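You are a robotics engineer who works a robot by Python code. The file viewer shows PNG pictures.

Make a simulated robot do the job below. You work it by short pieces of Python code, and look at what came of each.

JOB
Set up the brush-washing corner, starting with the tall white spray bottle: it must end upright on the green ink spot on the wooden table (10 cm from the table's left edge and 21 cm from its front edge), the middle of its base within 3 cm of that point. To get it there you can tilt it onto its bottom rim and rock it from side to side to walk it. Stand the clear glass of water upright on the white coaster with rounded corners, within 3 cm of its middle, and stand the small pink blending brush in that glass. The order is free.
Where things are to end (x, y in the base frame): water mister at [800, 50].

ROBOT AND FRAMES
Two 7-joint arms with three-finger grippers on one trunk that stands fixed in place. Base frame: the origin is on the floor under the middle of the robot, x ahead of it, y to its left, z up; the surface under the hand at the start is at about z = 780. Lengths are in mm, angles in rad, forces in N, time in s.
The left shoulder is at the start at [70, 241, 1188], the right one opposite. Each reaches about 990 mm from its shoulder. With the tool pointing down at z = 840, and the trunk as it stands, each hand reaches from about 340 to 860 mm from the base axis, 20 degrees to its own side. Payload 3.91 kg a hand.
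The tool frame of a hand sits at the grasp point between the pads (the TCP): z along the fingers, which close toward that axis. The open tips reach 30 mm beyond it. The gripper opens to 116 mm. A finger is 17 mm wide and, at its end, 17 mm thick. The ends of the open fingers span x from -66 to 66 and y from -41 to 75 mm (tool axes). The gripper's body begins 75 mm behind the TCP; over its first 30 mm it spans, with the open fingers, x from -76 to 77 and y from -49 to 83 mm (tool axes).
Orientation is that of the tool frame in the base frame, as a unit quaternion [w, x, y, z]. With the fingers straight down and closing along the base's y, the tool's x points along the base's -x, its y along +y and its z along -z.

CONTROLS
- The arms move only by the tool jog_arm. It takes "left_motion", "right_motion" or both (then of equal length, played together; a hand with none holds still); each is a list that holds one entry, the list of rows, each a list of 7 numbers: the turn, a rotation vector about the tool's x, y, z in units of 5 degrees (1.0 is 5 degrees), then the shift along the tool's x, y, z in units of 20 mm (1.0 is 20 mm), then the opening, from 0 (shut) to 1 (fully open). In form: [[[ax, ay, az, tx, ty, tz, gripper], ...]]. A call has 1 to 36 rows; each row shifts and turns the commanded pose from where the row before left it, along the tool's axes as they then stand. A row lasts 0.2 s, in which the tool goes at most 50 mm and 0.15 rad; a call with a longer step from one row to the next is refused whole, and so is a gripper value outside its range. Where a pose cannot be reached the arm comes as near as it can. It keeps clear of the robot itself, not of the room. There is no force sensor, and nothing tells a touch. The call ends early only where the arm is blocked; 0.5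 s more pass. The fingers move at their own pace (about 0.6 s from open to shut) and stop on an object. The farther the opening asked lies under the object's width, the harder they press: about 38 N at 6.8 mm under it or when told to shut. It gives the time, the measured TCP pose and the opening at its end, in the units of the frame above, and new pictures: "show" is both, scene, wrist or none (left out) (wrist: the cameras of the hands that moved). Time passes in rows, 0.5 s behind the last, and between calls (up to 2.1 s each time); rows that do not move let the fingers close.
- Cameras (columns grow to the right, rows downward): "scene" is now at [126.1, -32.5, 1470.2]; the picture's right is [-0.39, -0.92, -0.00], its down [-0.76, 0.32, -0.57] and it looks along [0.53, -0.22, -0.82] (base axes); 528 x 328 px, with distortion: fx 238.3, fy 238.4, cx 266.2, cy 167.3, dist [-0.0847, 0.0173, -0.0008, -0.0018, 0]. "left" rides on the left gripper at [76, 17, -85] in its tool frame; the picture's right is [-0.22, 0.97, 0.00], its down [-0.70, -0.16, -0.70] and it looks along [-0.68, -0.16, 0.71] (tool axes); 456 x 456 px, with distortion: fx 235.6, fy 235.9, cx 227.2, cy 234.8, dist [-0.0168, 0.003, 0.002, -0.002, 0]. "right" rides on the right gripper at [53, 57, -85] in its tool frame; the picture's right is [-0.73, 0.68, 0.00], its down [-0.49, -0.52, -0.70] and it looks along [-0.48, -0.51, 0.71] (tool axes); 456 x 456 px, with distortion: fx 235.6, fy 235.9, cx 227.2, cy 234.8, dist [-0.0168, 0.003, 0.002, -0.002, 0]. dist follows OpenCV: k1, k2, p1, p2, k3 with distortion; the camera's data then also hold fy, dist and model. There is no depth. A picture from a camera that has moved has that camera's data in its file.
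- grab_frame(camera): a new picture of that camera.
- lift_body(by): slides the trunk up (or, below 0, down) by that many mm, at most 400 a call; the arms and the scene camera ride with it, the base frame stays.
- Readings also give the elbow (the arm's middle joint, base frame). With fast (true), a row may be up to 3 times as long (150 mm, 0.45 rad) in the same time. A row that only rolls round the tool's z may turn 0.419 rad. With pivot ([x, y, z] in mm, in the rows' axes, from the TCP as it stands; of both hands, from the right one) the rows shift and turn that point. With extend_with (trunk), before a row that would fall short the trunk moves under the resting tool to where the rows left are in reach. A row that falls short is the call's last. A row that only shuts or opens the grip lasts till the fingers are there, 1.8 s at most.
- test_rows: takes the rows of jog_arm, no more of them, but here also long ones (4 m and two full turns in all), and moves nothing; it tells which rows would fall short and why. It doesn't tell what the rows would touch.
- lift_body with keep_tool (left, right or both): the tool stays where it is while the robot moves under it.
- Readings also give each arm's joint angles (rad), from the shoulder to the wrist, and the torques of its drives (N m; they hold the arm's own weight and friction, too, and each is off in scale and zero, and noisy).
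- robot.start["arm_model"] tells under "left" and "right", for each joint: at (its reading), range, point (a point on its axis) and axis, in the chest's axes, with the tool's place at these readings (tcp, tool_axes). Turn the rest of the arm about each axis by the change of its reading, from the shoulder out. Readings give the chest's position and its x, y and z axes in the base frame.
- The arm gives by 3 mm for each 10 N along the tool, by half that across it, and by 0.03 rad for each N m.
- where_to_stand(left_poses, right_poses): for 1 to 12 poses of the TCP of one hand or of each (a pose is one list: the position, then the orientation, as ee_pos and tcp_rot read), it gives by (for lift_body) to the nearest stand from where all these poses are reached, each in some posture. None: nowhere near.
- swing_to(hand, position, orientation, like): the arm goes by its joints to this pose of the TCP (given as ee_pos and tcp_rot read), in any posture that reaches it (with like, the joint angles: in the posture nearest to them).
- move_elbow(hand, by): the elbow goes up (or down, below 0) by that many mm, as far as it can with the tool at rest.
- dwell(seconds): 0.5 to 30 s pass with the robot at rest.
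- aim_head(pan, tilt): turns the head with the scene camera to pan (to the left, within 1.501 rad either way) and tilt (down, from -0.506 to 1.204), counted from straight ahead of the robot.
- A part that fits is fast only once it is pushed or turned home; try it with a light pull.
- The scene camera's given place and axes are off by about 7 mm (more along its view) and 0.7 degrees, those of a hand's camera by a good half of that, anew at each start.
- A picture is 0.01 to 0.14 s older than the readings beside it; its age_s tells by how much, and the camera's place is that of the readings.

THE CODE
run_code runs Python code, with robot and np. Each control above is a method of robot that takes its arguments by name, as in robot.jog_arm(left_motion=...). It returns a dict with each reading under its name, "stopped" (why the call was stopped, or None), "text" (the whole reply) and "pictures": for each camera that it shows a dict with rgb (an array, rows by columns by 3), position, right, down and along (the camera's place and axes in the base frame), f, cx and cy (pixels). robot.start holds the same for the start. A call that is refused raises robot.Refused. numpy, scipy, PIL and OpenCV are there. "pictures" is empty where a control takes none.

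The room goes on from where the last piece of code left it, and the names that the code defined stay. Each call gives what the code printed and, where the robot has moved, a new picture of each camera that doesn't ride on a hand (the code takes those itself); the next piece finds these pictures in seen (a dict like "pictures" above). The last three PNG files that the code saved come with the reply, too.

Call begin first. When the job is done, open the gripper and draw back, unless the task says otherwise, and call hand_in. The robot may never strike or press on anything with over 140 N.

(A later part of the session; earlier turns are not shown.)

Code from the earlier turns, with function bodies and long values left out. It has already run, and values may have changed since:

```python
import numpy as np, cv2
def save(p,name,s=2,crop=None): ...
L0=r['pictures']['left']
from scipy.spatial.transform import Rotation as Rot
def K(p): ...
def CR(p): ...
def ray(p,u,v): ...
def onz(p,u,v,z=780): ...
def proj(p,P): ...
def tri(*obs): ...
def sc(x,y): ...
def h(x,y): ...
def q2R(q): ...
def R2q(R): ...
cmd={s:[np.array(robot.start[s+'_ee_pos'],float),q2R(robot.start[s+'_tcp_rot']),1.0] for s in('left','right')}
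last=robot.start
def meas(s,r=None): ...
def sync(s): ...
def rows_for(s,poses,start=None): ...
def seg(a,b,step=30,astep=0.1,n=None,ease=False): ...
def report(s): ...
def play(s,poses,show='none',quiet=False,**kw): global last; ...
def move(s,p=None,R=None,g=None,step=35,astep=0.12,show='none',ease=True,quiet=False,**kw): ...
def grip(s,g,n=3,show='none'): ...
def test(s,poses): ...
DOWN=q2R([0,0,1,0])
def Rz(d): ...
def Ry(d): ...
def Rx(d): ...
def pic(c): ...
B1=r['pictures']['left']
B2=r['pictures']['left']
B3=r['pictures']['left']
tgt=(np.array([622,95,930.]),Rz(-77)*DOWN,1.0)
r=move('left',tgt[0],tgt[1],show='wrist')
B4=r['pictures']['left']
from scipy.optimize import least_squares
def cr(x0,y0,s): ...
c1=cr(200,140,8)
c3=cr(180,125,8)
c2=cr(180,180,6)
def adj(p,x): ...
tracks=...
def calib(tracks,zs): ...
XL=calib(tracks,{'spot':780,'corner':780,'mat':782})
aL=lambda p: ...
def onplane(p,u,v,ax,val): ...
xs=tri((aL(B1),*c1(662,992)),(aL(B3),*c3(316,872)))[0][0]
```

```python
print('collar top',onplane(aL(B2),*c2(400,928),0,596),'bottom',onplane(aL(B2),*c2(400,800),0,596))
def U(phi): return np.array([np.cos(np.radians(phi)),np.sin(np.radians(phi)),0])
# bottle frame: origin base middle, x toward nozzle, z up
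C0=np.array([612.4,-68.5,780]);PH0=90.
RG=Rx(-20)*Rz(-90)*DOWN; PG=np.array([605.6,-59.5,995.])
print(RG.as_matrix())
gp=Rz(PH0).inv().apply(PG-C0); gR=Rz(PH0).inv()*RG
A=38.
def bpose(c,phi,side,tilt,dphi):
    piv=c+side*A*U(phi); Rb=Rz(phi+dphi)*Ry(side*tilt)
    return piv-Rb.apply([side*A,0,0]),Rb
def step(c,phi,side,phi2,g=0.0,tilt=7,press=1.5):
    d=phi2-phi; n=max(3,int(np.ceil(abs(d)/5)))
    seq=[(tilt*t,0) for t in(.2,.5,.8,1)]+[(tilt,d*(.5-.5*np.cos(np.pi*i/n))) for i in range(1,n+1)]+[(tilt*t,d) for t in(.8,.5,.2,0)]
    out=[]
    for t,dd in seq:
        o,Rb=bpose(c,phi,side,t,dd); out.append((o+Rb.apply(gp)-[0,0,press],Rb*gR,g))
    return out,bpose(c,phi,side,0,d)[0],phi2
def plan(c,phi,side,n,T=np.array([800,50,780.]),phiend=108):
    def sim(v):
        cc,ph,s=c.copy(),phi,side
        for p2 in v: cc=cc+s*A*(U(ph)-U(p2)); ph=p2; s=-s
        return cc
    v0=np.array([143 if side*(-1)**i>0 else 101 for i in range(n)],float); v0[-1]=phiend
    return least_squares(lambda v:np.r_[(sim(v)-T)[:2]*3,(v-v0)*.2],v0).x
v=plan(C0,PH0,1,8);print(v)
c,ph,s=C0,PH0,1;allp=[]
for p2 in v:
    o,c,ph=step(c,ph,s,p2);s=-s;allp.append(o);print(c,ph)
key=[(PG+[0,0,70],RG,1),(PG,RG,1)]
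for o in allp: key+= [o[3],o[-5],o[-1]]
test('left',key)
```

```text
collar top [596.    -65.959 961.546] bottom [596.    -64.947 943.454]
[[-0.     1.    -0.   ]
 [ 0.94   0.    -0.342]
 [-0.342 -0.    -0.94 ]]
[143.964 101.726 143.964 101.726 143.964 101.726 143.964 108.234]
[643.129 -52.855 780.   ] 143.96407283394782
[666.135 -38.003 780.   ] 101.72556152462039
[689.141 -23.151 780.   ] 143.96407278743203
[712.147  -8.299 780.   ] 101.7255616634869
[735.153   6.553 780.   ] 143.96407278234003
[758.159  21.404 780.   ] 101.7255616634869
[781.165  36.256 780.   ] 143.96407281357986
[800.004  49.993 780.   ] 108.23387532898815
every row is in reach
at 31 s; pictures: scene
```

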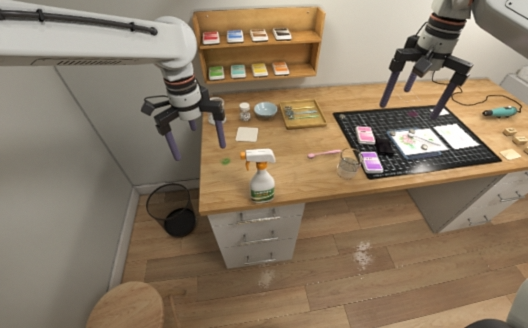

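```python
Robs=Rz(55)*Ry(-15)*Rz(47)*DOWN
key=[(np.array([540,-330,1100.]),Robs,1),(np.array([530,-290,930.]),Robs,1)]
test('right',key)
move('right',key[0][0],Robs); r=move('right',key[1][0],Robs,show='wrist'); O0=r['pictures']['right']; save(O0,'o.png')
move('left',PG+[0,20,90],RG,quiet=True)
r=move('left',PG+[0,0,60],RG,show='wrist'); save(r['pictures']['left'],'l.png')
```

```text
every row is in reach
right t 35.7 pos [ 538.9 -328.3 1101.8] err [-1.1  1.7  1.8] aerr [-0.251 -0.083 -0.16 ] w 115.7 stopped None
   q [2.225, 1.293, 1.173, 1.984, 1.342, 1.766, 1.492] tau [18.94, -7.08, 10.37, -4.74, 0.01, -0.05, -0.09] elbow [180.9, -589.7, 1257.2] chest z 1186.9
right t 37.7 pos [ 531.1 -288.4  931.2] err [1.1 1.6 1.2] aerr [-0.251 -0.083 -0.16 ] w 115.7 stopped None
   q [1.958, 1.267, 1.044, 2.1, 1.257, 1.325, 1.78] tau [19.29, -3.62, 9.97, -1.91, -0.17, -0.23, -0.04] elbow [202.6, -586.8, 1223.8] chest z 1186.9
left t 40.4 pos [ 604.7  -60.7 1056.8] err [-0.9 -1.2  1.8] aerr [ 0.036  0.08  -0.014] w 116.1 stopped None
   q [2.171, 0.298, 0.993, 1.585, -0.445, -1.121, -0.353] tau [26.52, 0.5, 7.81, -5.23, 0.06, 0.43, 0.23] elbow [379.9, 324.6, 1376.5] chest z 1187.8
at 40 s; pictures: scene, o.png, l.png
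```

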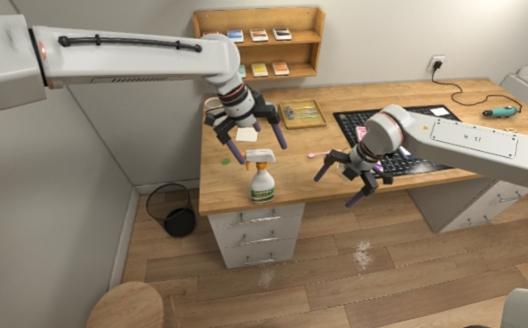

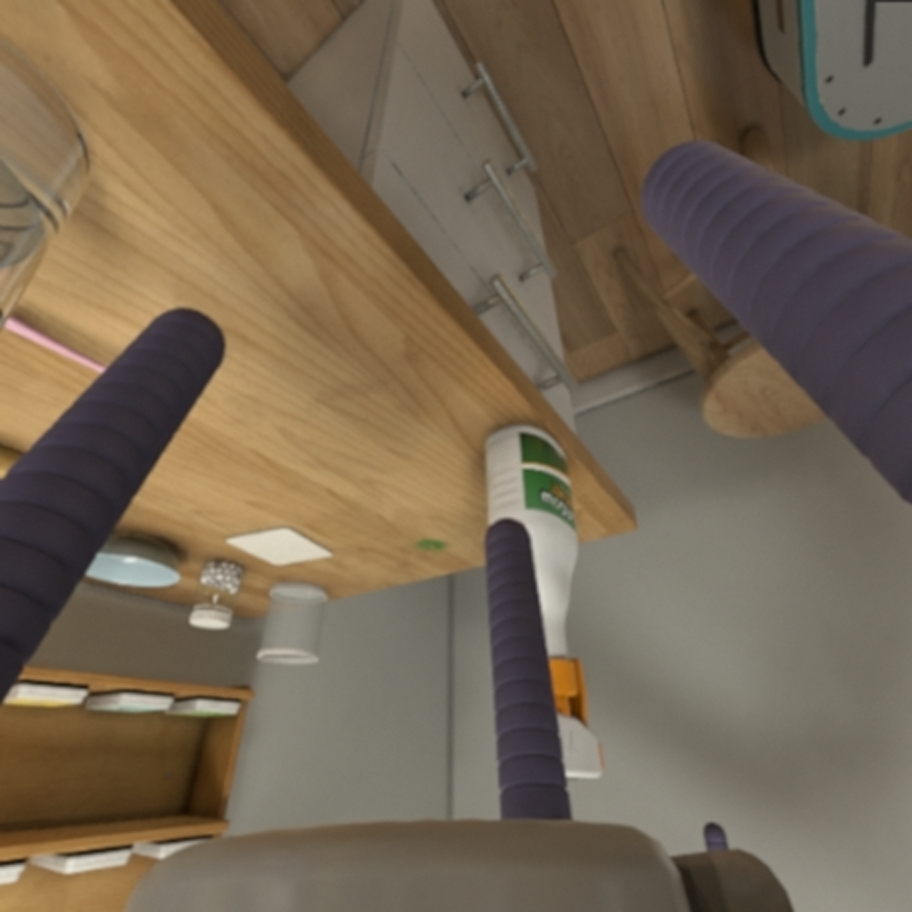

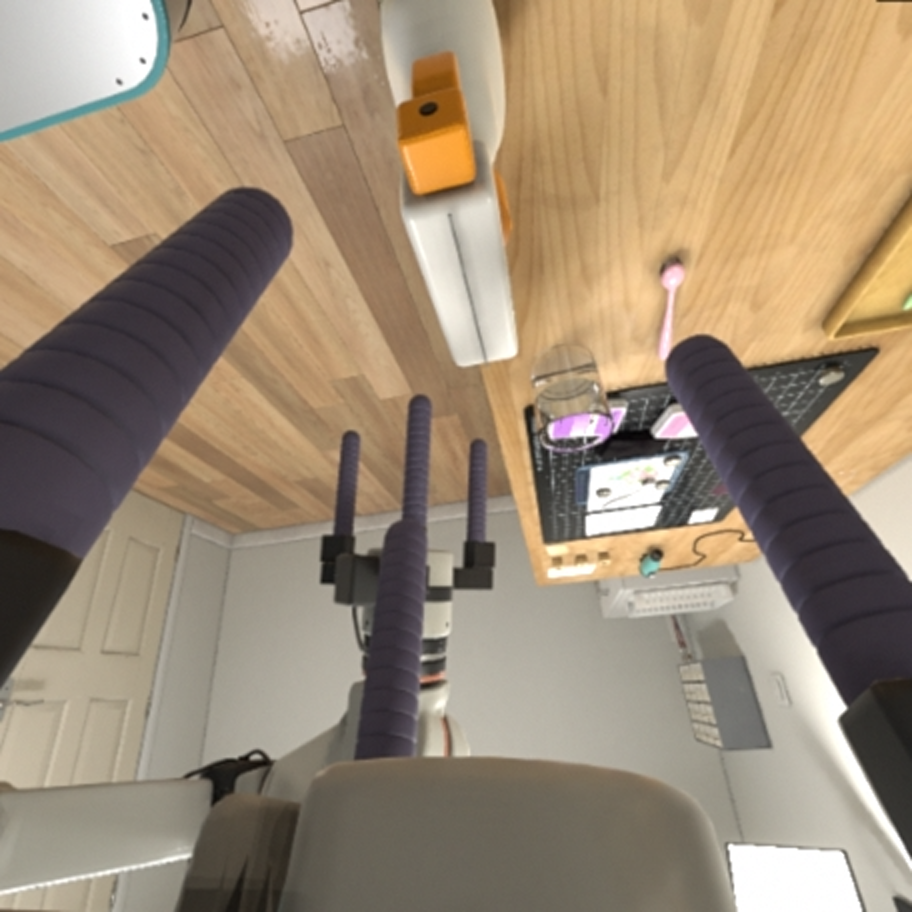

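```python
B5=r['pictures']['left']
print(tri((aL(B1),*c1(662,992)),(aL(B3),*c3(316,872)),(aL(B5),*h(450,214))))
print(onz(aL(B5),*h(450,214),1006),onz(aL(B5),*h(485,360),1001.5))
for pt in[(402,208),(497,195),(455,360),(517,350)]: print(onz(aL(B5),*h(*pt),1000))
move('right',R=Rz(68)*Ry(-15)*Rz(47)*DOWN,p=[540,-280,930],quiet=True)
r=move('left',PG,RG,g=0.85,step=15,show='wrist'); B6=r['pictures']['left']; save(B6,'l.png')
O1=pic('right'); save(O1,'o.png')
```

```text
(array([ 612.626,  -27.78 , 1006.187]), [0.6, 0.4, 0.2])
[ 612.632  -27.627 1006.   ] [ 611.954  -90.073 1001.5  ]
[ 600.79   -27.174 1000.   ]
[ 624.526  -29.832 1000.   ]
[ 601.194  -88.722 1000.   ]
[ 623.848  -89.787 1000.   ]
left t 43.2 pos [604.2 -60.3 996.9] err [-1.4 -0.8  1.9] aerr [-0.19   0.333  0.024] w 99.1 stopped None
   q [2.101, 0.279, 0.944, 1.602, -0.524, -1.0, -0.394] tau [27.79, -0.27, 7.45, -4.87, 0.02, 0.47, 0.31] elbow [392.8, 320.2, 1356.1] chest z 1187.7
at 43 s; pictures: scene, l.png, o.png
```

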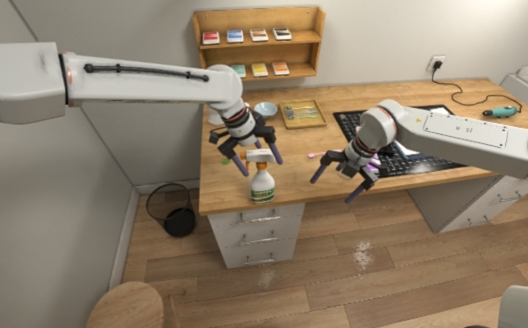

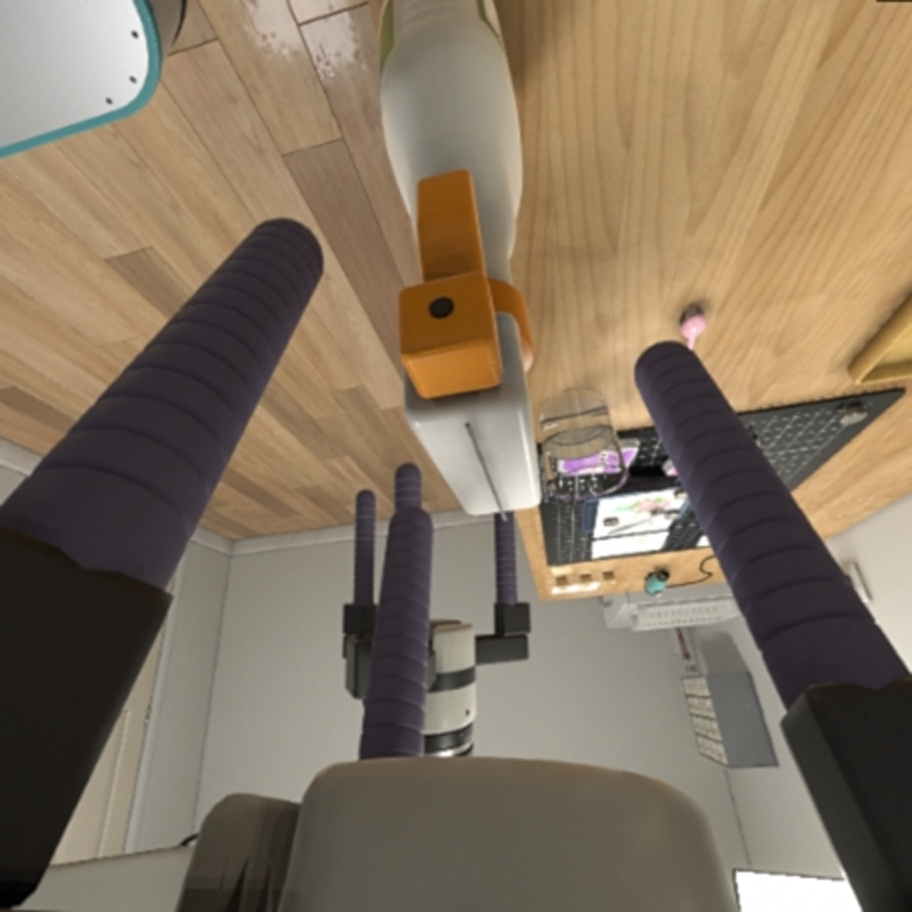

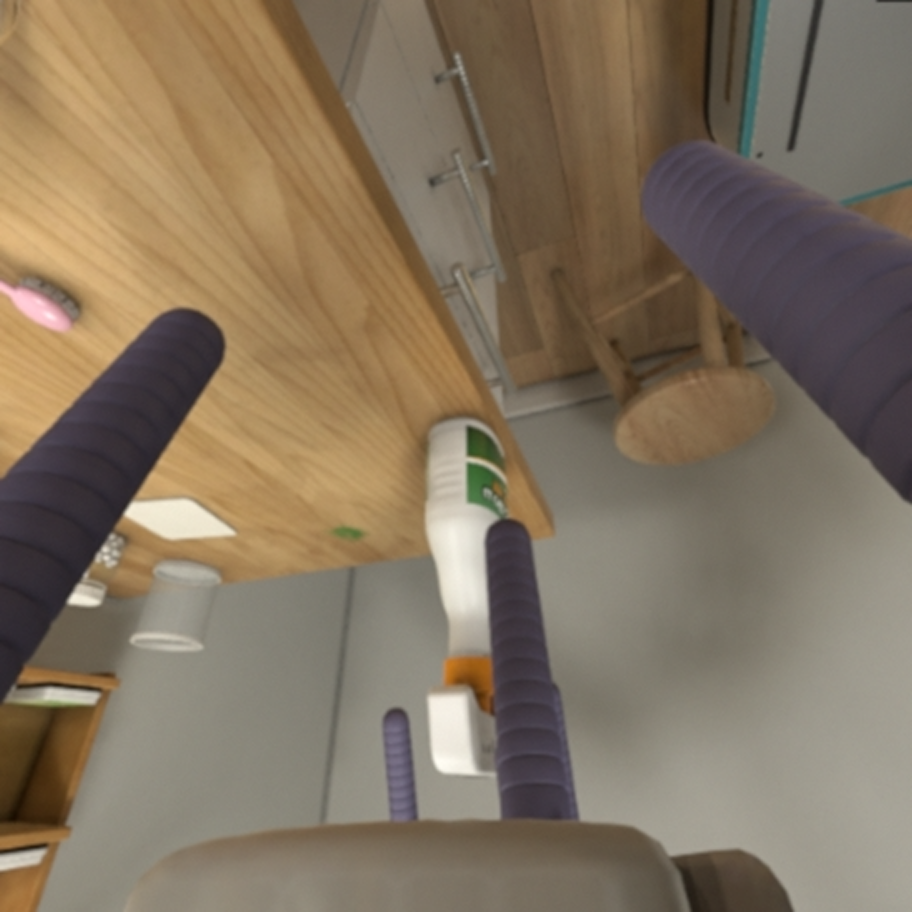

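```python
cmd['left'][0]+=[-0.7,0,1.7]; cmd['right'][0]+=[-0.2,1.7,1.3]
move('left',PG+[0.3,0,0],RG,g=0.5,quiet=True)
c=cmd['left']
r=play('left',[(c[0],c[1],g) for g in(.43,.39,.36,.33,.30,.26,.22,.2)],show='wrist'); B7=r['pictures']['left']; save(B7,'l.png')
O2=pic('right'); save(O2,'o.png')
```

```text
left t 46.6 pos [607.1 -60.  993.6] err [ 1.2 -0.5 -1.4] aerr [ 0.13  -0.014 -0.08 ] w 36.9 stopped None
   q [2.101, 0.274, 0.939, 1.597, -0.525, -1.0, -0.394] tau [26.61, -0.46, 8.04, -6.22, 0.21, 0.46, 0.36] elbow [393.1, 314.8, 1354.0] chest z 1187.7
at 47 s; pictures: scene, l.png, o.png
```

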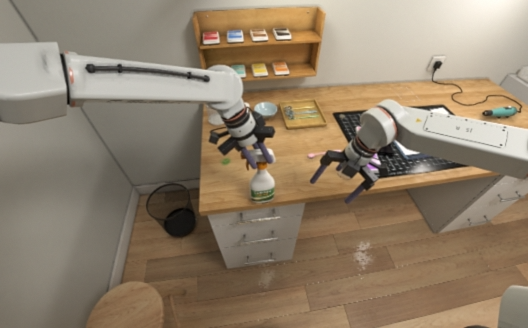

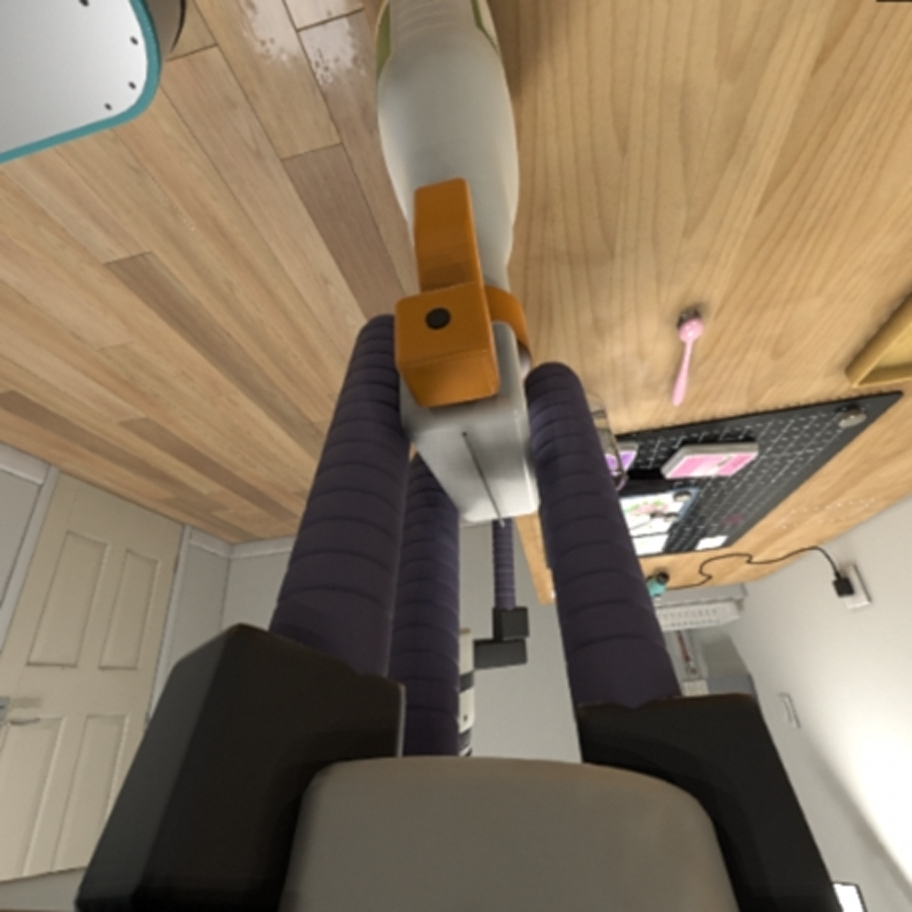

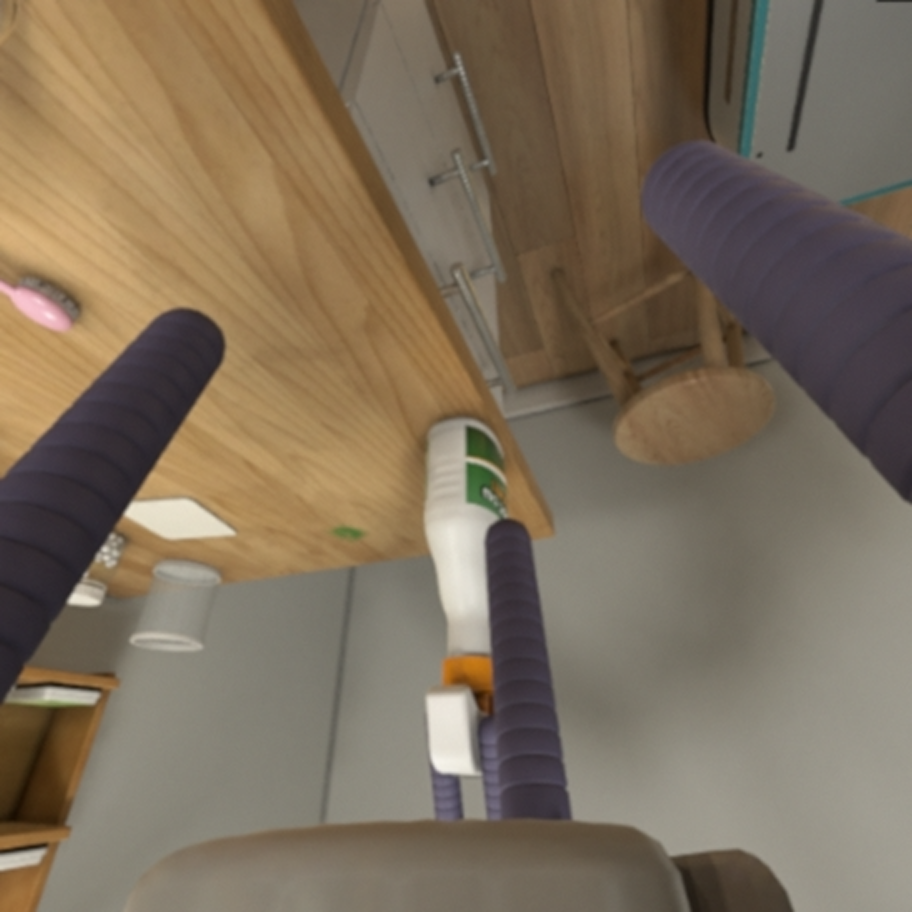

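```python
gp=Rz(PH0).inv().apply(cmd['left'][0]-C0)
cB,phB,sB=C0.copy(),PH0,1
o,c2_,ph2=step(cB,phB,sB,v[0],g=0.2)
play('left',o[:4]); a=pic('right')
play('left',o[4:-4]); b=pic('right')
r=play('left',o[-4:],show='wrist'); d=pic('right')
cB,phB,sB=c2_,ph2,-sB
save(np.hstack([p['rgb'][180:410,150:300] for p in(O2,a,b,d)]),'o.png',3)
save(np.hstack([B7['rgb'],r['pictures']['left']['rgb']]),'l.png',2)
```

```text
left t 47.8 pos [603.9 -33.4 994.5] err [-2.    -0.318 -0.932] aerr [-0.07  -0.413  0.016] w 36.9 stopped None
   q [2.059, 0.426, 0.97, 1.681, -0.571, -0.913, -0.487] tau [26.22, -2.47, 8.05, -4.33, 0.33, 0.05, 0.28] elbow [386.7, 370.4, 1334.4] chest z 1187.8
left t 50.4 pos [610.8 -37.4 996.5] err [ 0.136 -0.125  1.068] aerr [-0.041  0.139 -0.042] w 36.9 stopped None
   q [2.498, -0.016, 0.532, 1.873, -0.63, -0.323, 0.478] tau [20.02, 3.58, -1.15, -5.61, -0.17, -0.33, 0.22] elbow [315.0, 215.1, 1466.6] chest z 1187.1
left t 51.7 pos [630.3 -52.8 994.5] err [-1.727  0.017  1.   ] aerr [ 0.161 -0.026  0.222] w 36.9 stopped None
   q [2.396, -0.021, 0.602, 1.693, -0.504, -0.604, 0.475] tau [20.71, 4.0, 0.84, -7.95, -0.24, 0.39, 0.25] elbow [338.2, 214.0, 1441.1] chest z 1186.1
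at 52 s; pictures: scene, o.png, l.png
```

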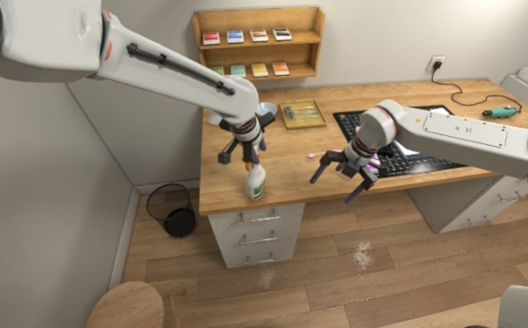

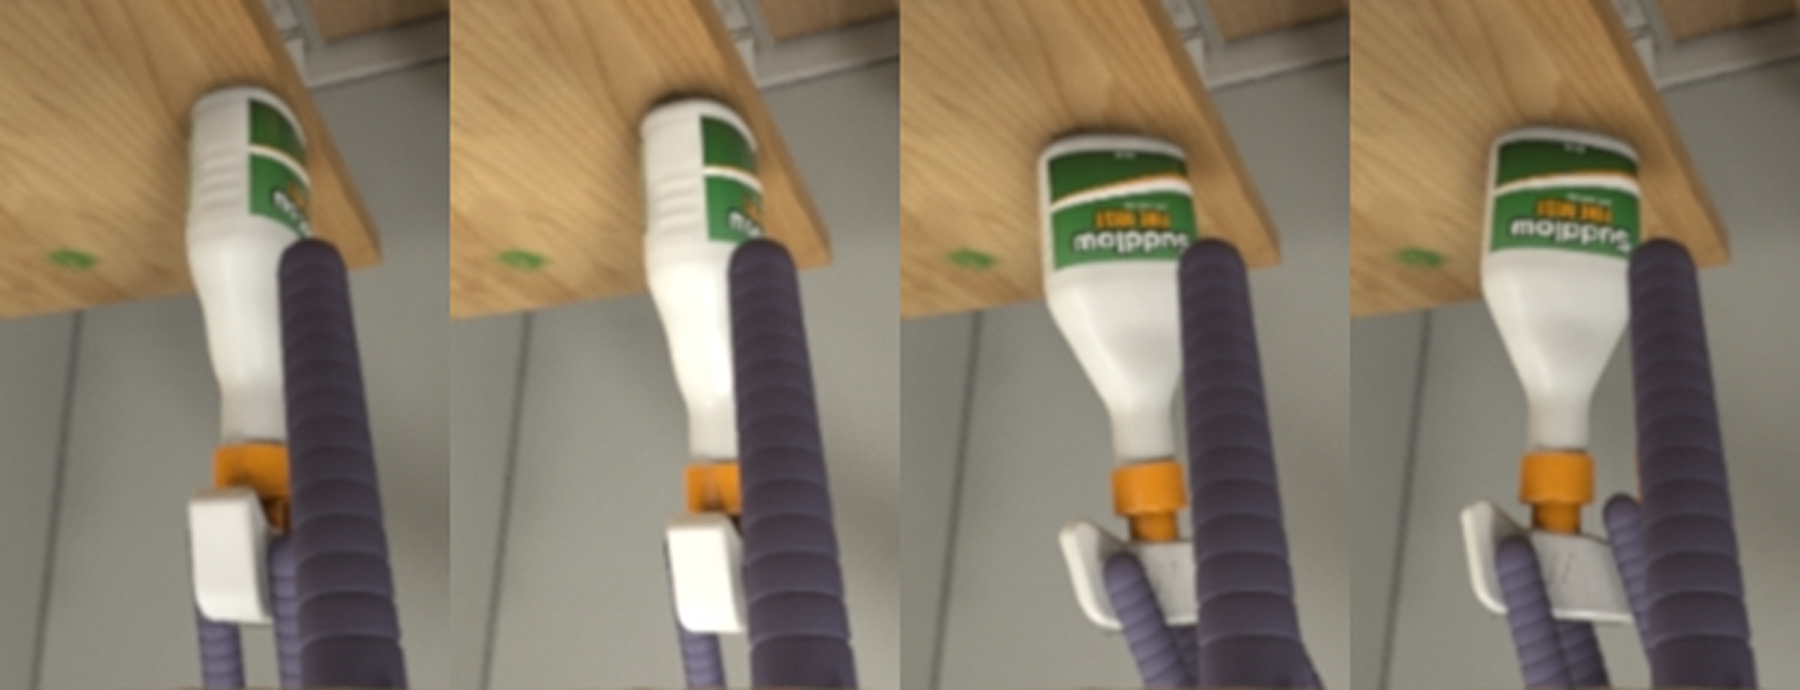

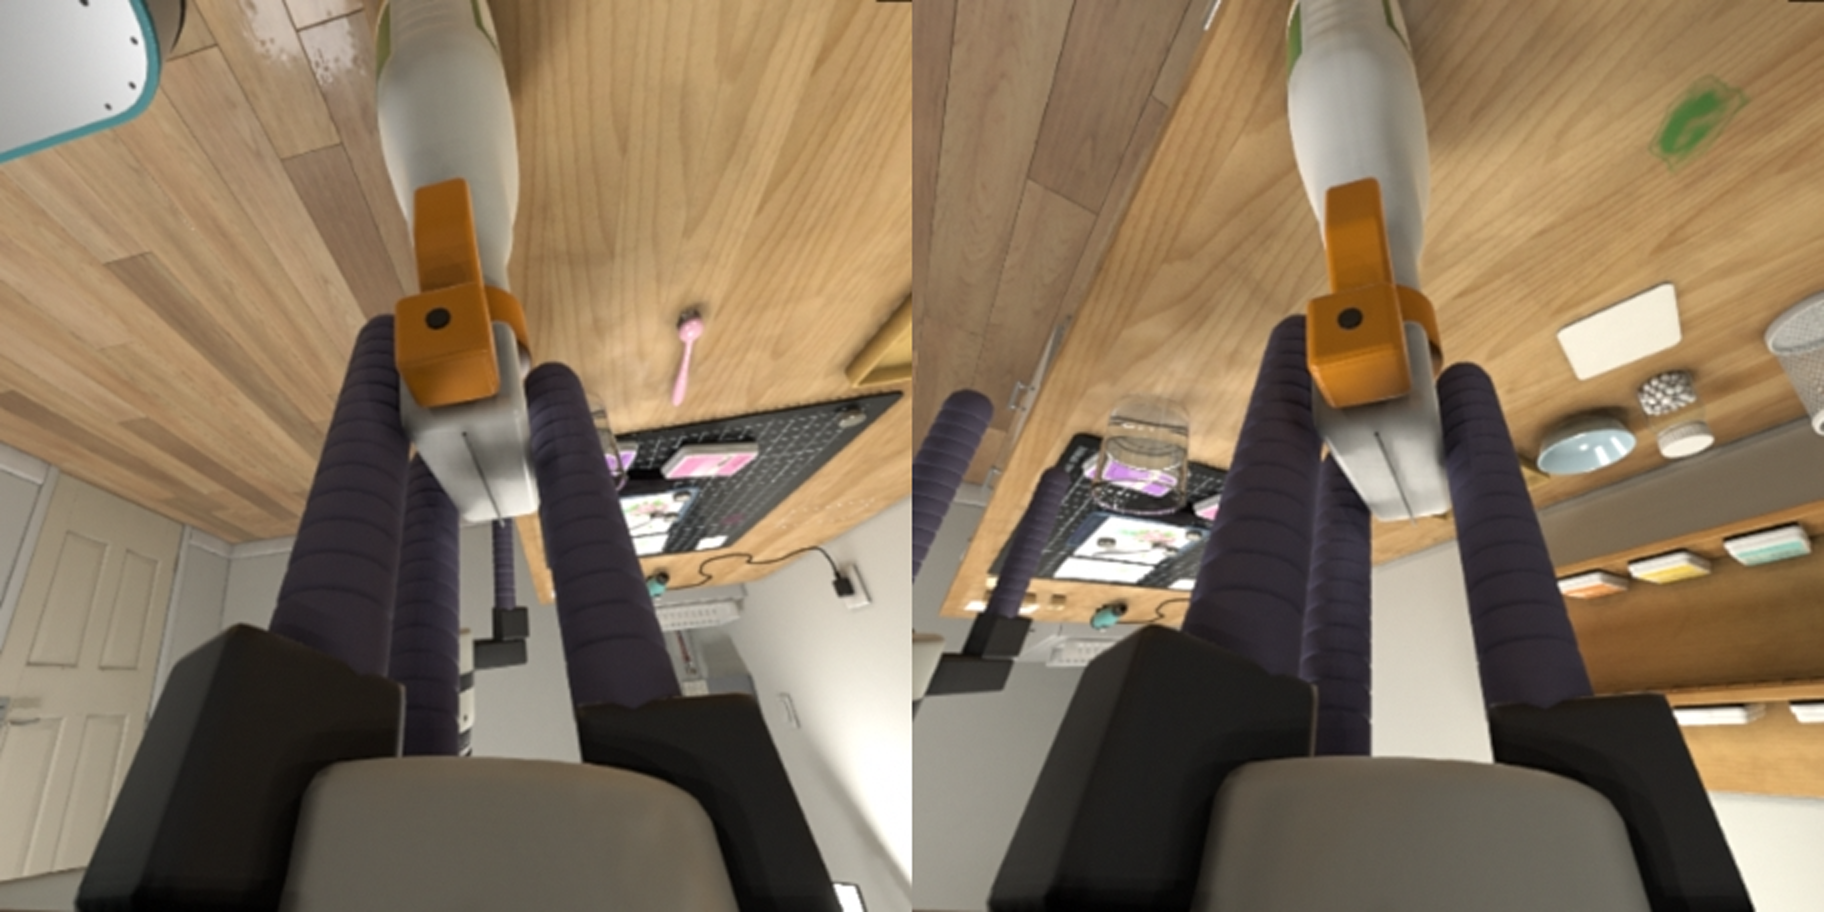

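```python
ims=[]
for p2 in v[1:4]:
    o,c2_,ph2=step(cB,phB,sB,p2,g=0.2,press=2.5)
    play('left',o[:-4],quiet=True); ims.append(pic('right'))
    if last['stopped']: break
    r=play('left',o[-4:],show='wrist'); ims.append(pic('right'))
    cB,phB,sB=c2_,ph2,-sB
    if last['stopped']: break
print(cB,phB)
save(np.hstack([p['rgb'][200:400,150:280] for p in ims]),'o.png',2.5)
save(np.hstack([B7['rgb'],r['pictures']['left']['rgb']]),'l.png',2)
```

```text
left t 55.8 pos [658.7 -31.5 994.8] err [ 0.759 -0.988  2.3  ] aerr [ 0.026 -0.089 -0.083] w 36.9 stopped None
   q [2.096, 0.272, 0.881, 1.499, -0.513, -0.977, -0.304] tau [24.09, -0.72, 4.8, -5.11, -0.31, 0.27, 0.18] elbow [396.0, 314.4, 1353.3] chest z 1186.2
left t 60.2 pos [677.4 -21.4 995.2] err [-0.639  1.713  2.7  ] aerr [ 0.085  0.215 -0.292] w 36.9 stopped None
   q [2.306, 0.056, 0.602, 1.569, -0.497, -0.695, 0.384] tau [23.32, 2.58, 2.46, -7.6, -0.19, 0.34, 0.1] elbow [362.1, 242.0, 1414.3] chest z 1187.4
left t 64.3 pos [703.6  -1.8 995.1] err [-0.354 -0.992  2.6  ] aerr [ 0.113 -0.014 -0.183] w 36.9 stopped None
   q [2.03, 0.281, 0.894, 1.335, -0.449, -1.082, -0.405] tau [27.23, -0.95, 5.31, -5.05, 0.13, -0.02, 0.1] elbow [402.5, 320.4, 1329.0] chest z 1187.9
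[712.147  -8.299 780.   ] 101.7255616634869
at 64 s; pictures: scene, o.png, l.png
```

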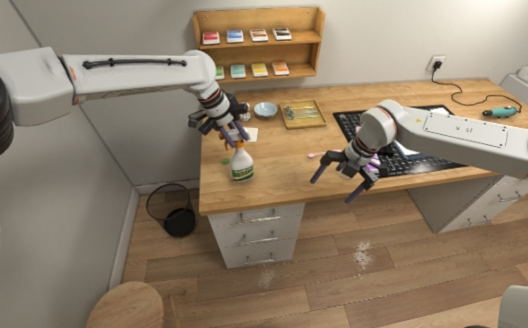

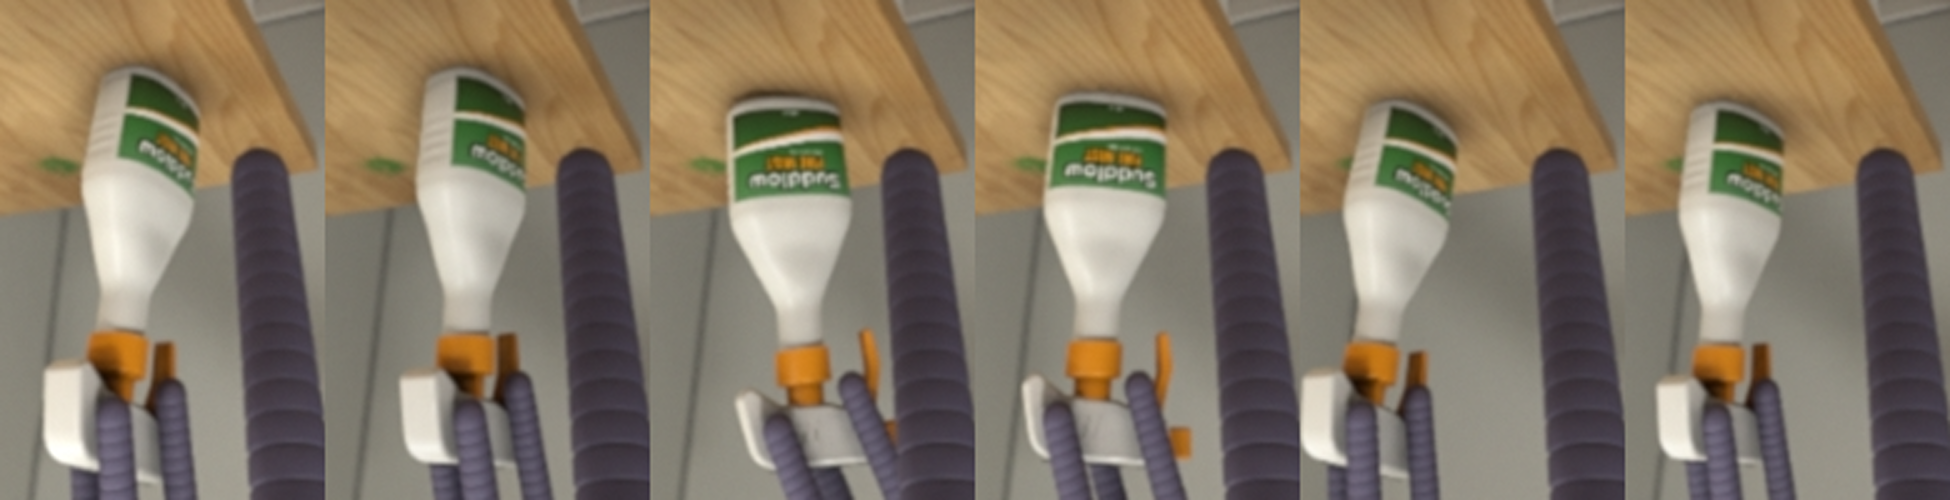

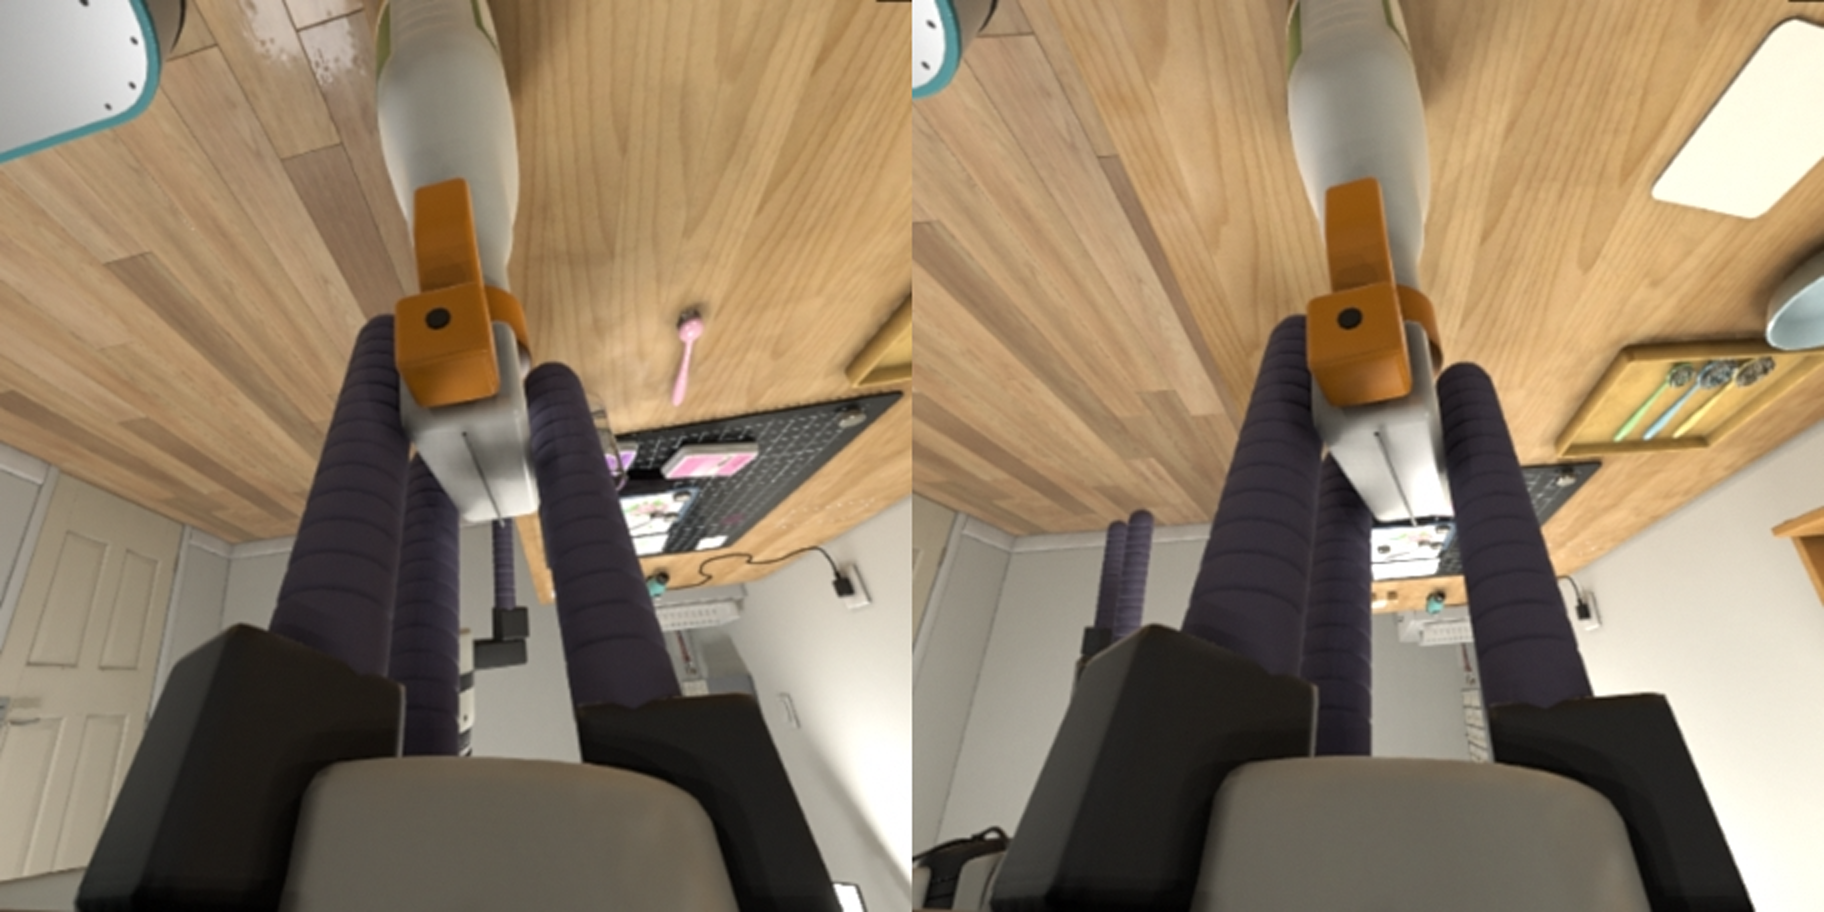

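```python
ims=[]
for p2 in v[4:]:
    o,c2_,ph2=step(cB,phB,sB,p2,g=0.2,press=2.5)
    r=play('left',o,show='wrist'); ims.append(pic('right'))
    cB,phB,sB=c2_,ph2,-sB
    if last['stopped']: break
print(cB,phB)
save(np.hstack([p['rgb'][200:400,130:260] for p in ims]),'o.png',3)
save(np.hstack([B7['rgb'],r['pictures']['left']['rgb']]),'l.png',2)
```

```text
left t 68.1 pos [724.    7.7 995.5] err [-0.051  1.109  3.   ] aerr [-0.126  0.186  0.159] w 36.9 stopped None
   q [2.225, 0.091, 0.592, 1.421, -0.445, -0.771, 0.283] tau [23.58, 1.54, 2.97, -7.79, -0.24, 0.3, 0.12] elbow [377.8, 257.2, 1394.5] chest z 1188.7
left t 71.9 pos [751.3  27.4 994.5] err [ 1.334 -1.496  2.   ] aerr [-0.141 -0.021  0.39 ] w 36.9 stopped None
   q [1.97, 0.26, 0.888, 1.143, -0.365, -1.182, -0.503] tau [28.03, -1.22, 4.05, -4.9, -0.22, 0.19, 0.19] elbow [414.8, 309.0, 1308.4] chest z 1186.5
left t 75.8 pos [770.9  36.9 995.5] err [0.836 0.605 3.   ] aerr [-0.089 -0.064  0.19 ] w 36.9 stopped None
   q [2.143, 0.115, 0.593, 1.253, -0.384, -0.86, 0.176] tau [27.88, 0.39, 1.67, -7.99, -0.42, 0.29, 0.12] elbow [398.2, 265.6, 1366.2] chest z 1188.1
left t 79.3 pos [792.4  54.8 994.4] err [ 1.386 -1.707  1.9  ] aerr [-0.191 -0.181  0.142] w 36.9 stopped None
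   q [1.934, 0.218, 0.84, 0.976, -0.29, -1.215, -0.497] tau [27.48, -2.85, 3.06, -5.44, -0.41, -0.16, 0.31] elbow [420.6, 298.6, 1294.3] chest z 1186.1
[800.004  49.993 780.   ] 108.23387532898815
at 79 s; pictures: scene, o.png, l.png
```

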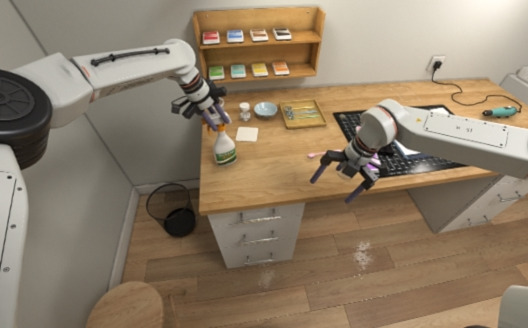

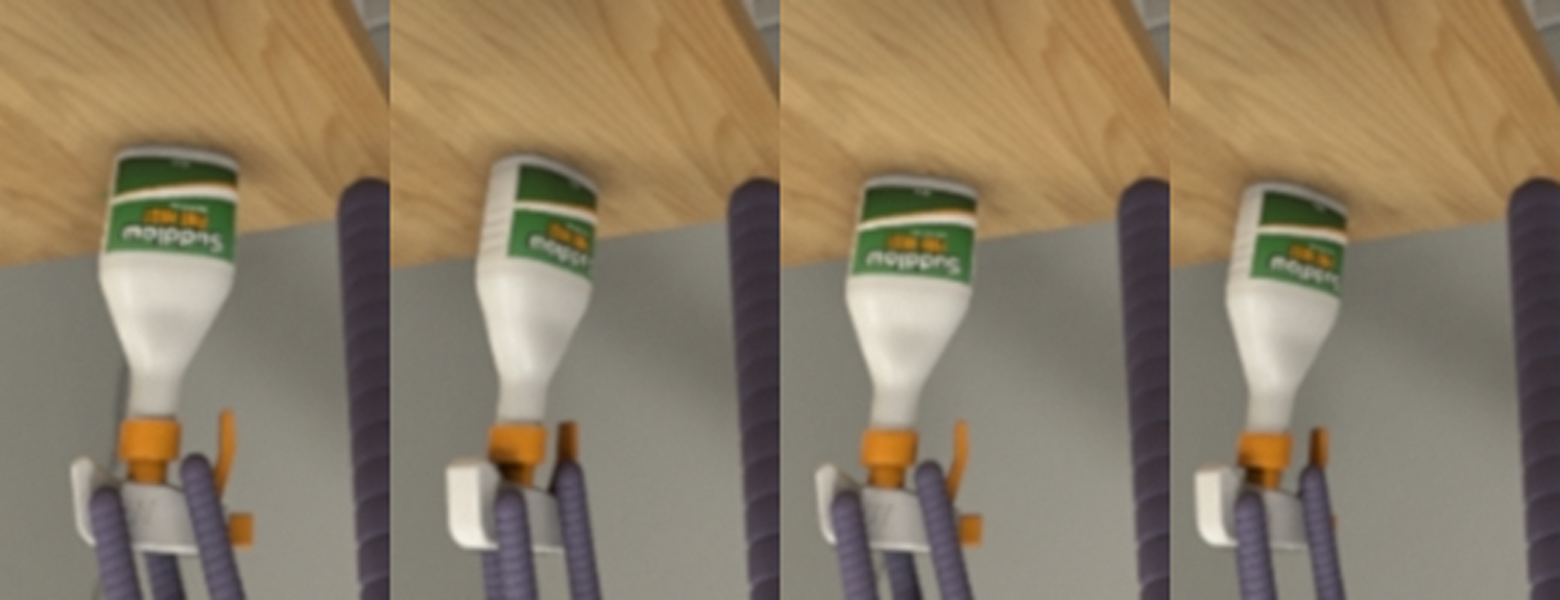

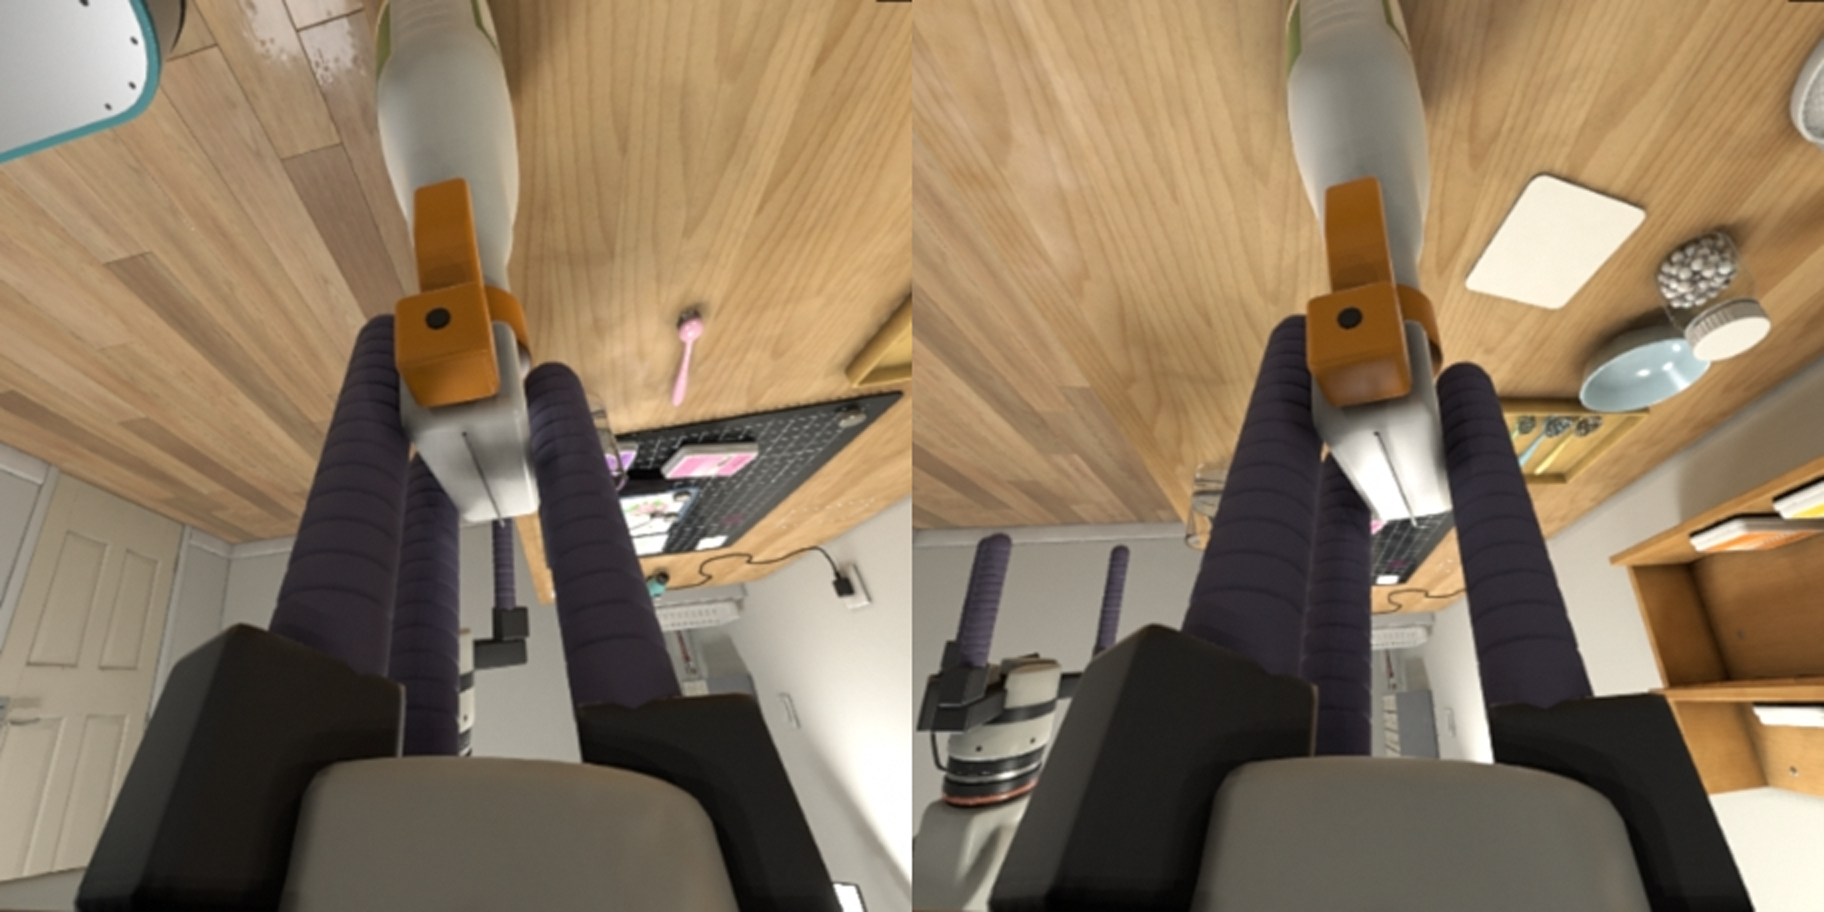

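```python
B8=r['pictures']['left']
print([onz(aL(B8),*h(x-912,y),783) for x,y in[(1540,171),(1649,212),(1558,311),(1462,287)]])
move('left',cmd['left'][0]+[0,0,2],quiet=True)
c=cmd['left']
play('left',[(c[0],c[1],g) for g in(.26,.3,.34,.38,.45,.55,.7,.85,.85)])
zt=c[1].apply([0,0,1])
r=move('left',c[0]-zt*90,step=20,show='wrist'); B9=r['pictures']['left']; save(B9,'l.png')
r=move('left',[660,130,1080],Rz(-20)*DOWN,g=1,show='wrist'); B10=r['pictures']['left']; save(B10,'l2.png')
```

```text
[array([913.771,   6.608, 783.   ]), array([998.523, -13.51 , 783.   ]), array([ 979.158, -101.644,  783.   ]), array([892.576, -81.202, 783.   ])]
left t 83.0 pos [793.8  54.8 995.2] err [ 2.786 -1.707  0.7  ] aerr [ 0.227 -0.18   0.233] w 98.6 stopped None
   q [1.936, 0.216, 0.838, 0.974, -0.288, -1.222, -0.497] tau [31.91, -1.89, 4.49, -6.19, 0.2, 0.42, 0.1] elbow [420.8, 292.1, 1296.5] chest z 1185.8
left t 85.0 pos [ 783.6   85.  1078.4] err [ 2.217 -0.744 -0.672] aerr [ 0.227 -0.18   0.233] w 98.6 stopped None
   q [2.051, 0.291, 0.874, 1.016, -0.251, -1.361, -0.442] tau [31.72, -2.27, 5.63, -6.57, 0.29, 0.27, 0.28] elbow [400.8, 322.6, 1337.4] chest z 1188.4
left t 88.1 pos [ 661.8  130.1 1080.1] err [1.8 0.1 0.1] aerr [ 0.113 -0.02  -0.036] w 115.7 stopped None
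   q [2.435, 0.192, 0.492, 1.468, -0.127, -1.33, 0.534] tau [26.03, -1.3, 3.59, -8.78, -0.28, -0.01, 0.26] elbow [328.3, 296.0, 1445.2] chest z 1187.5
at 88 s; pictures: scene, l.png, l2.png
```

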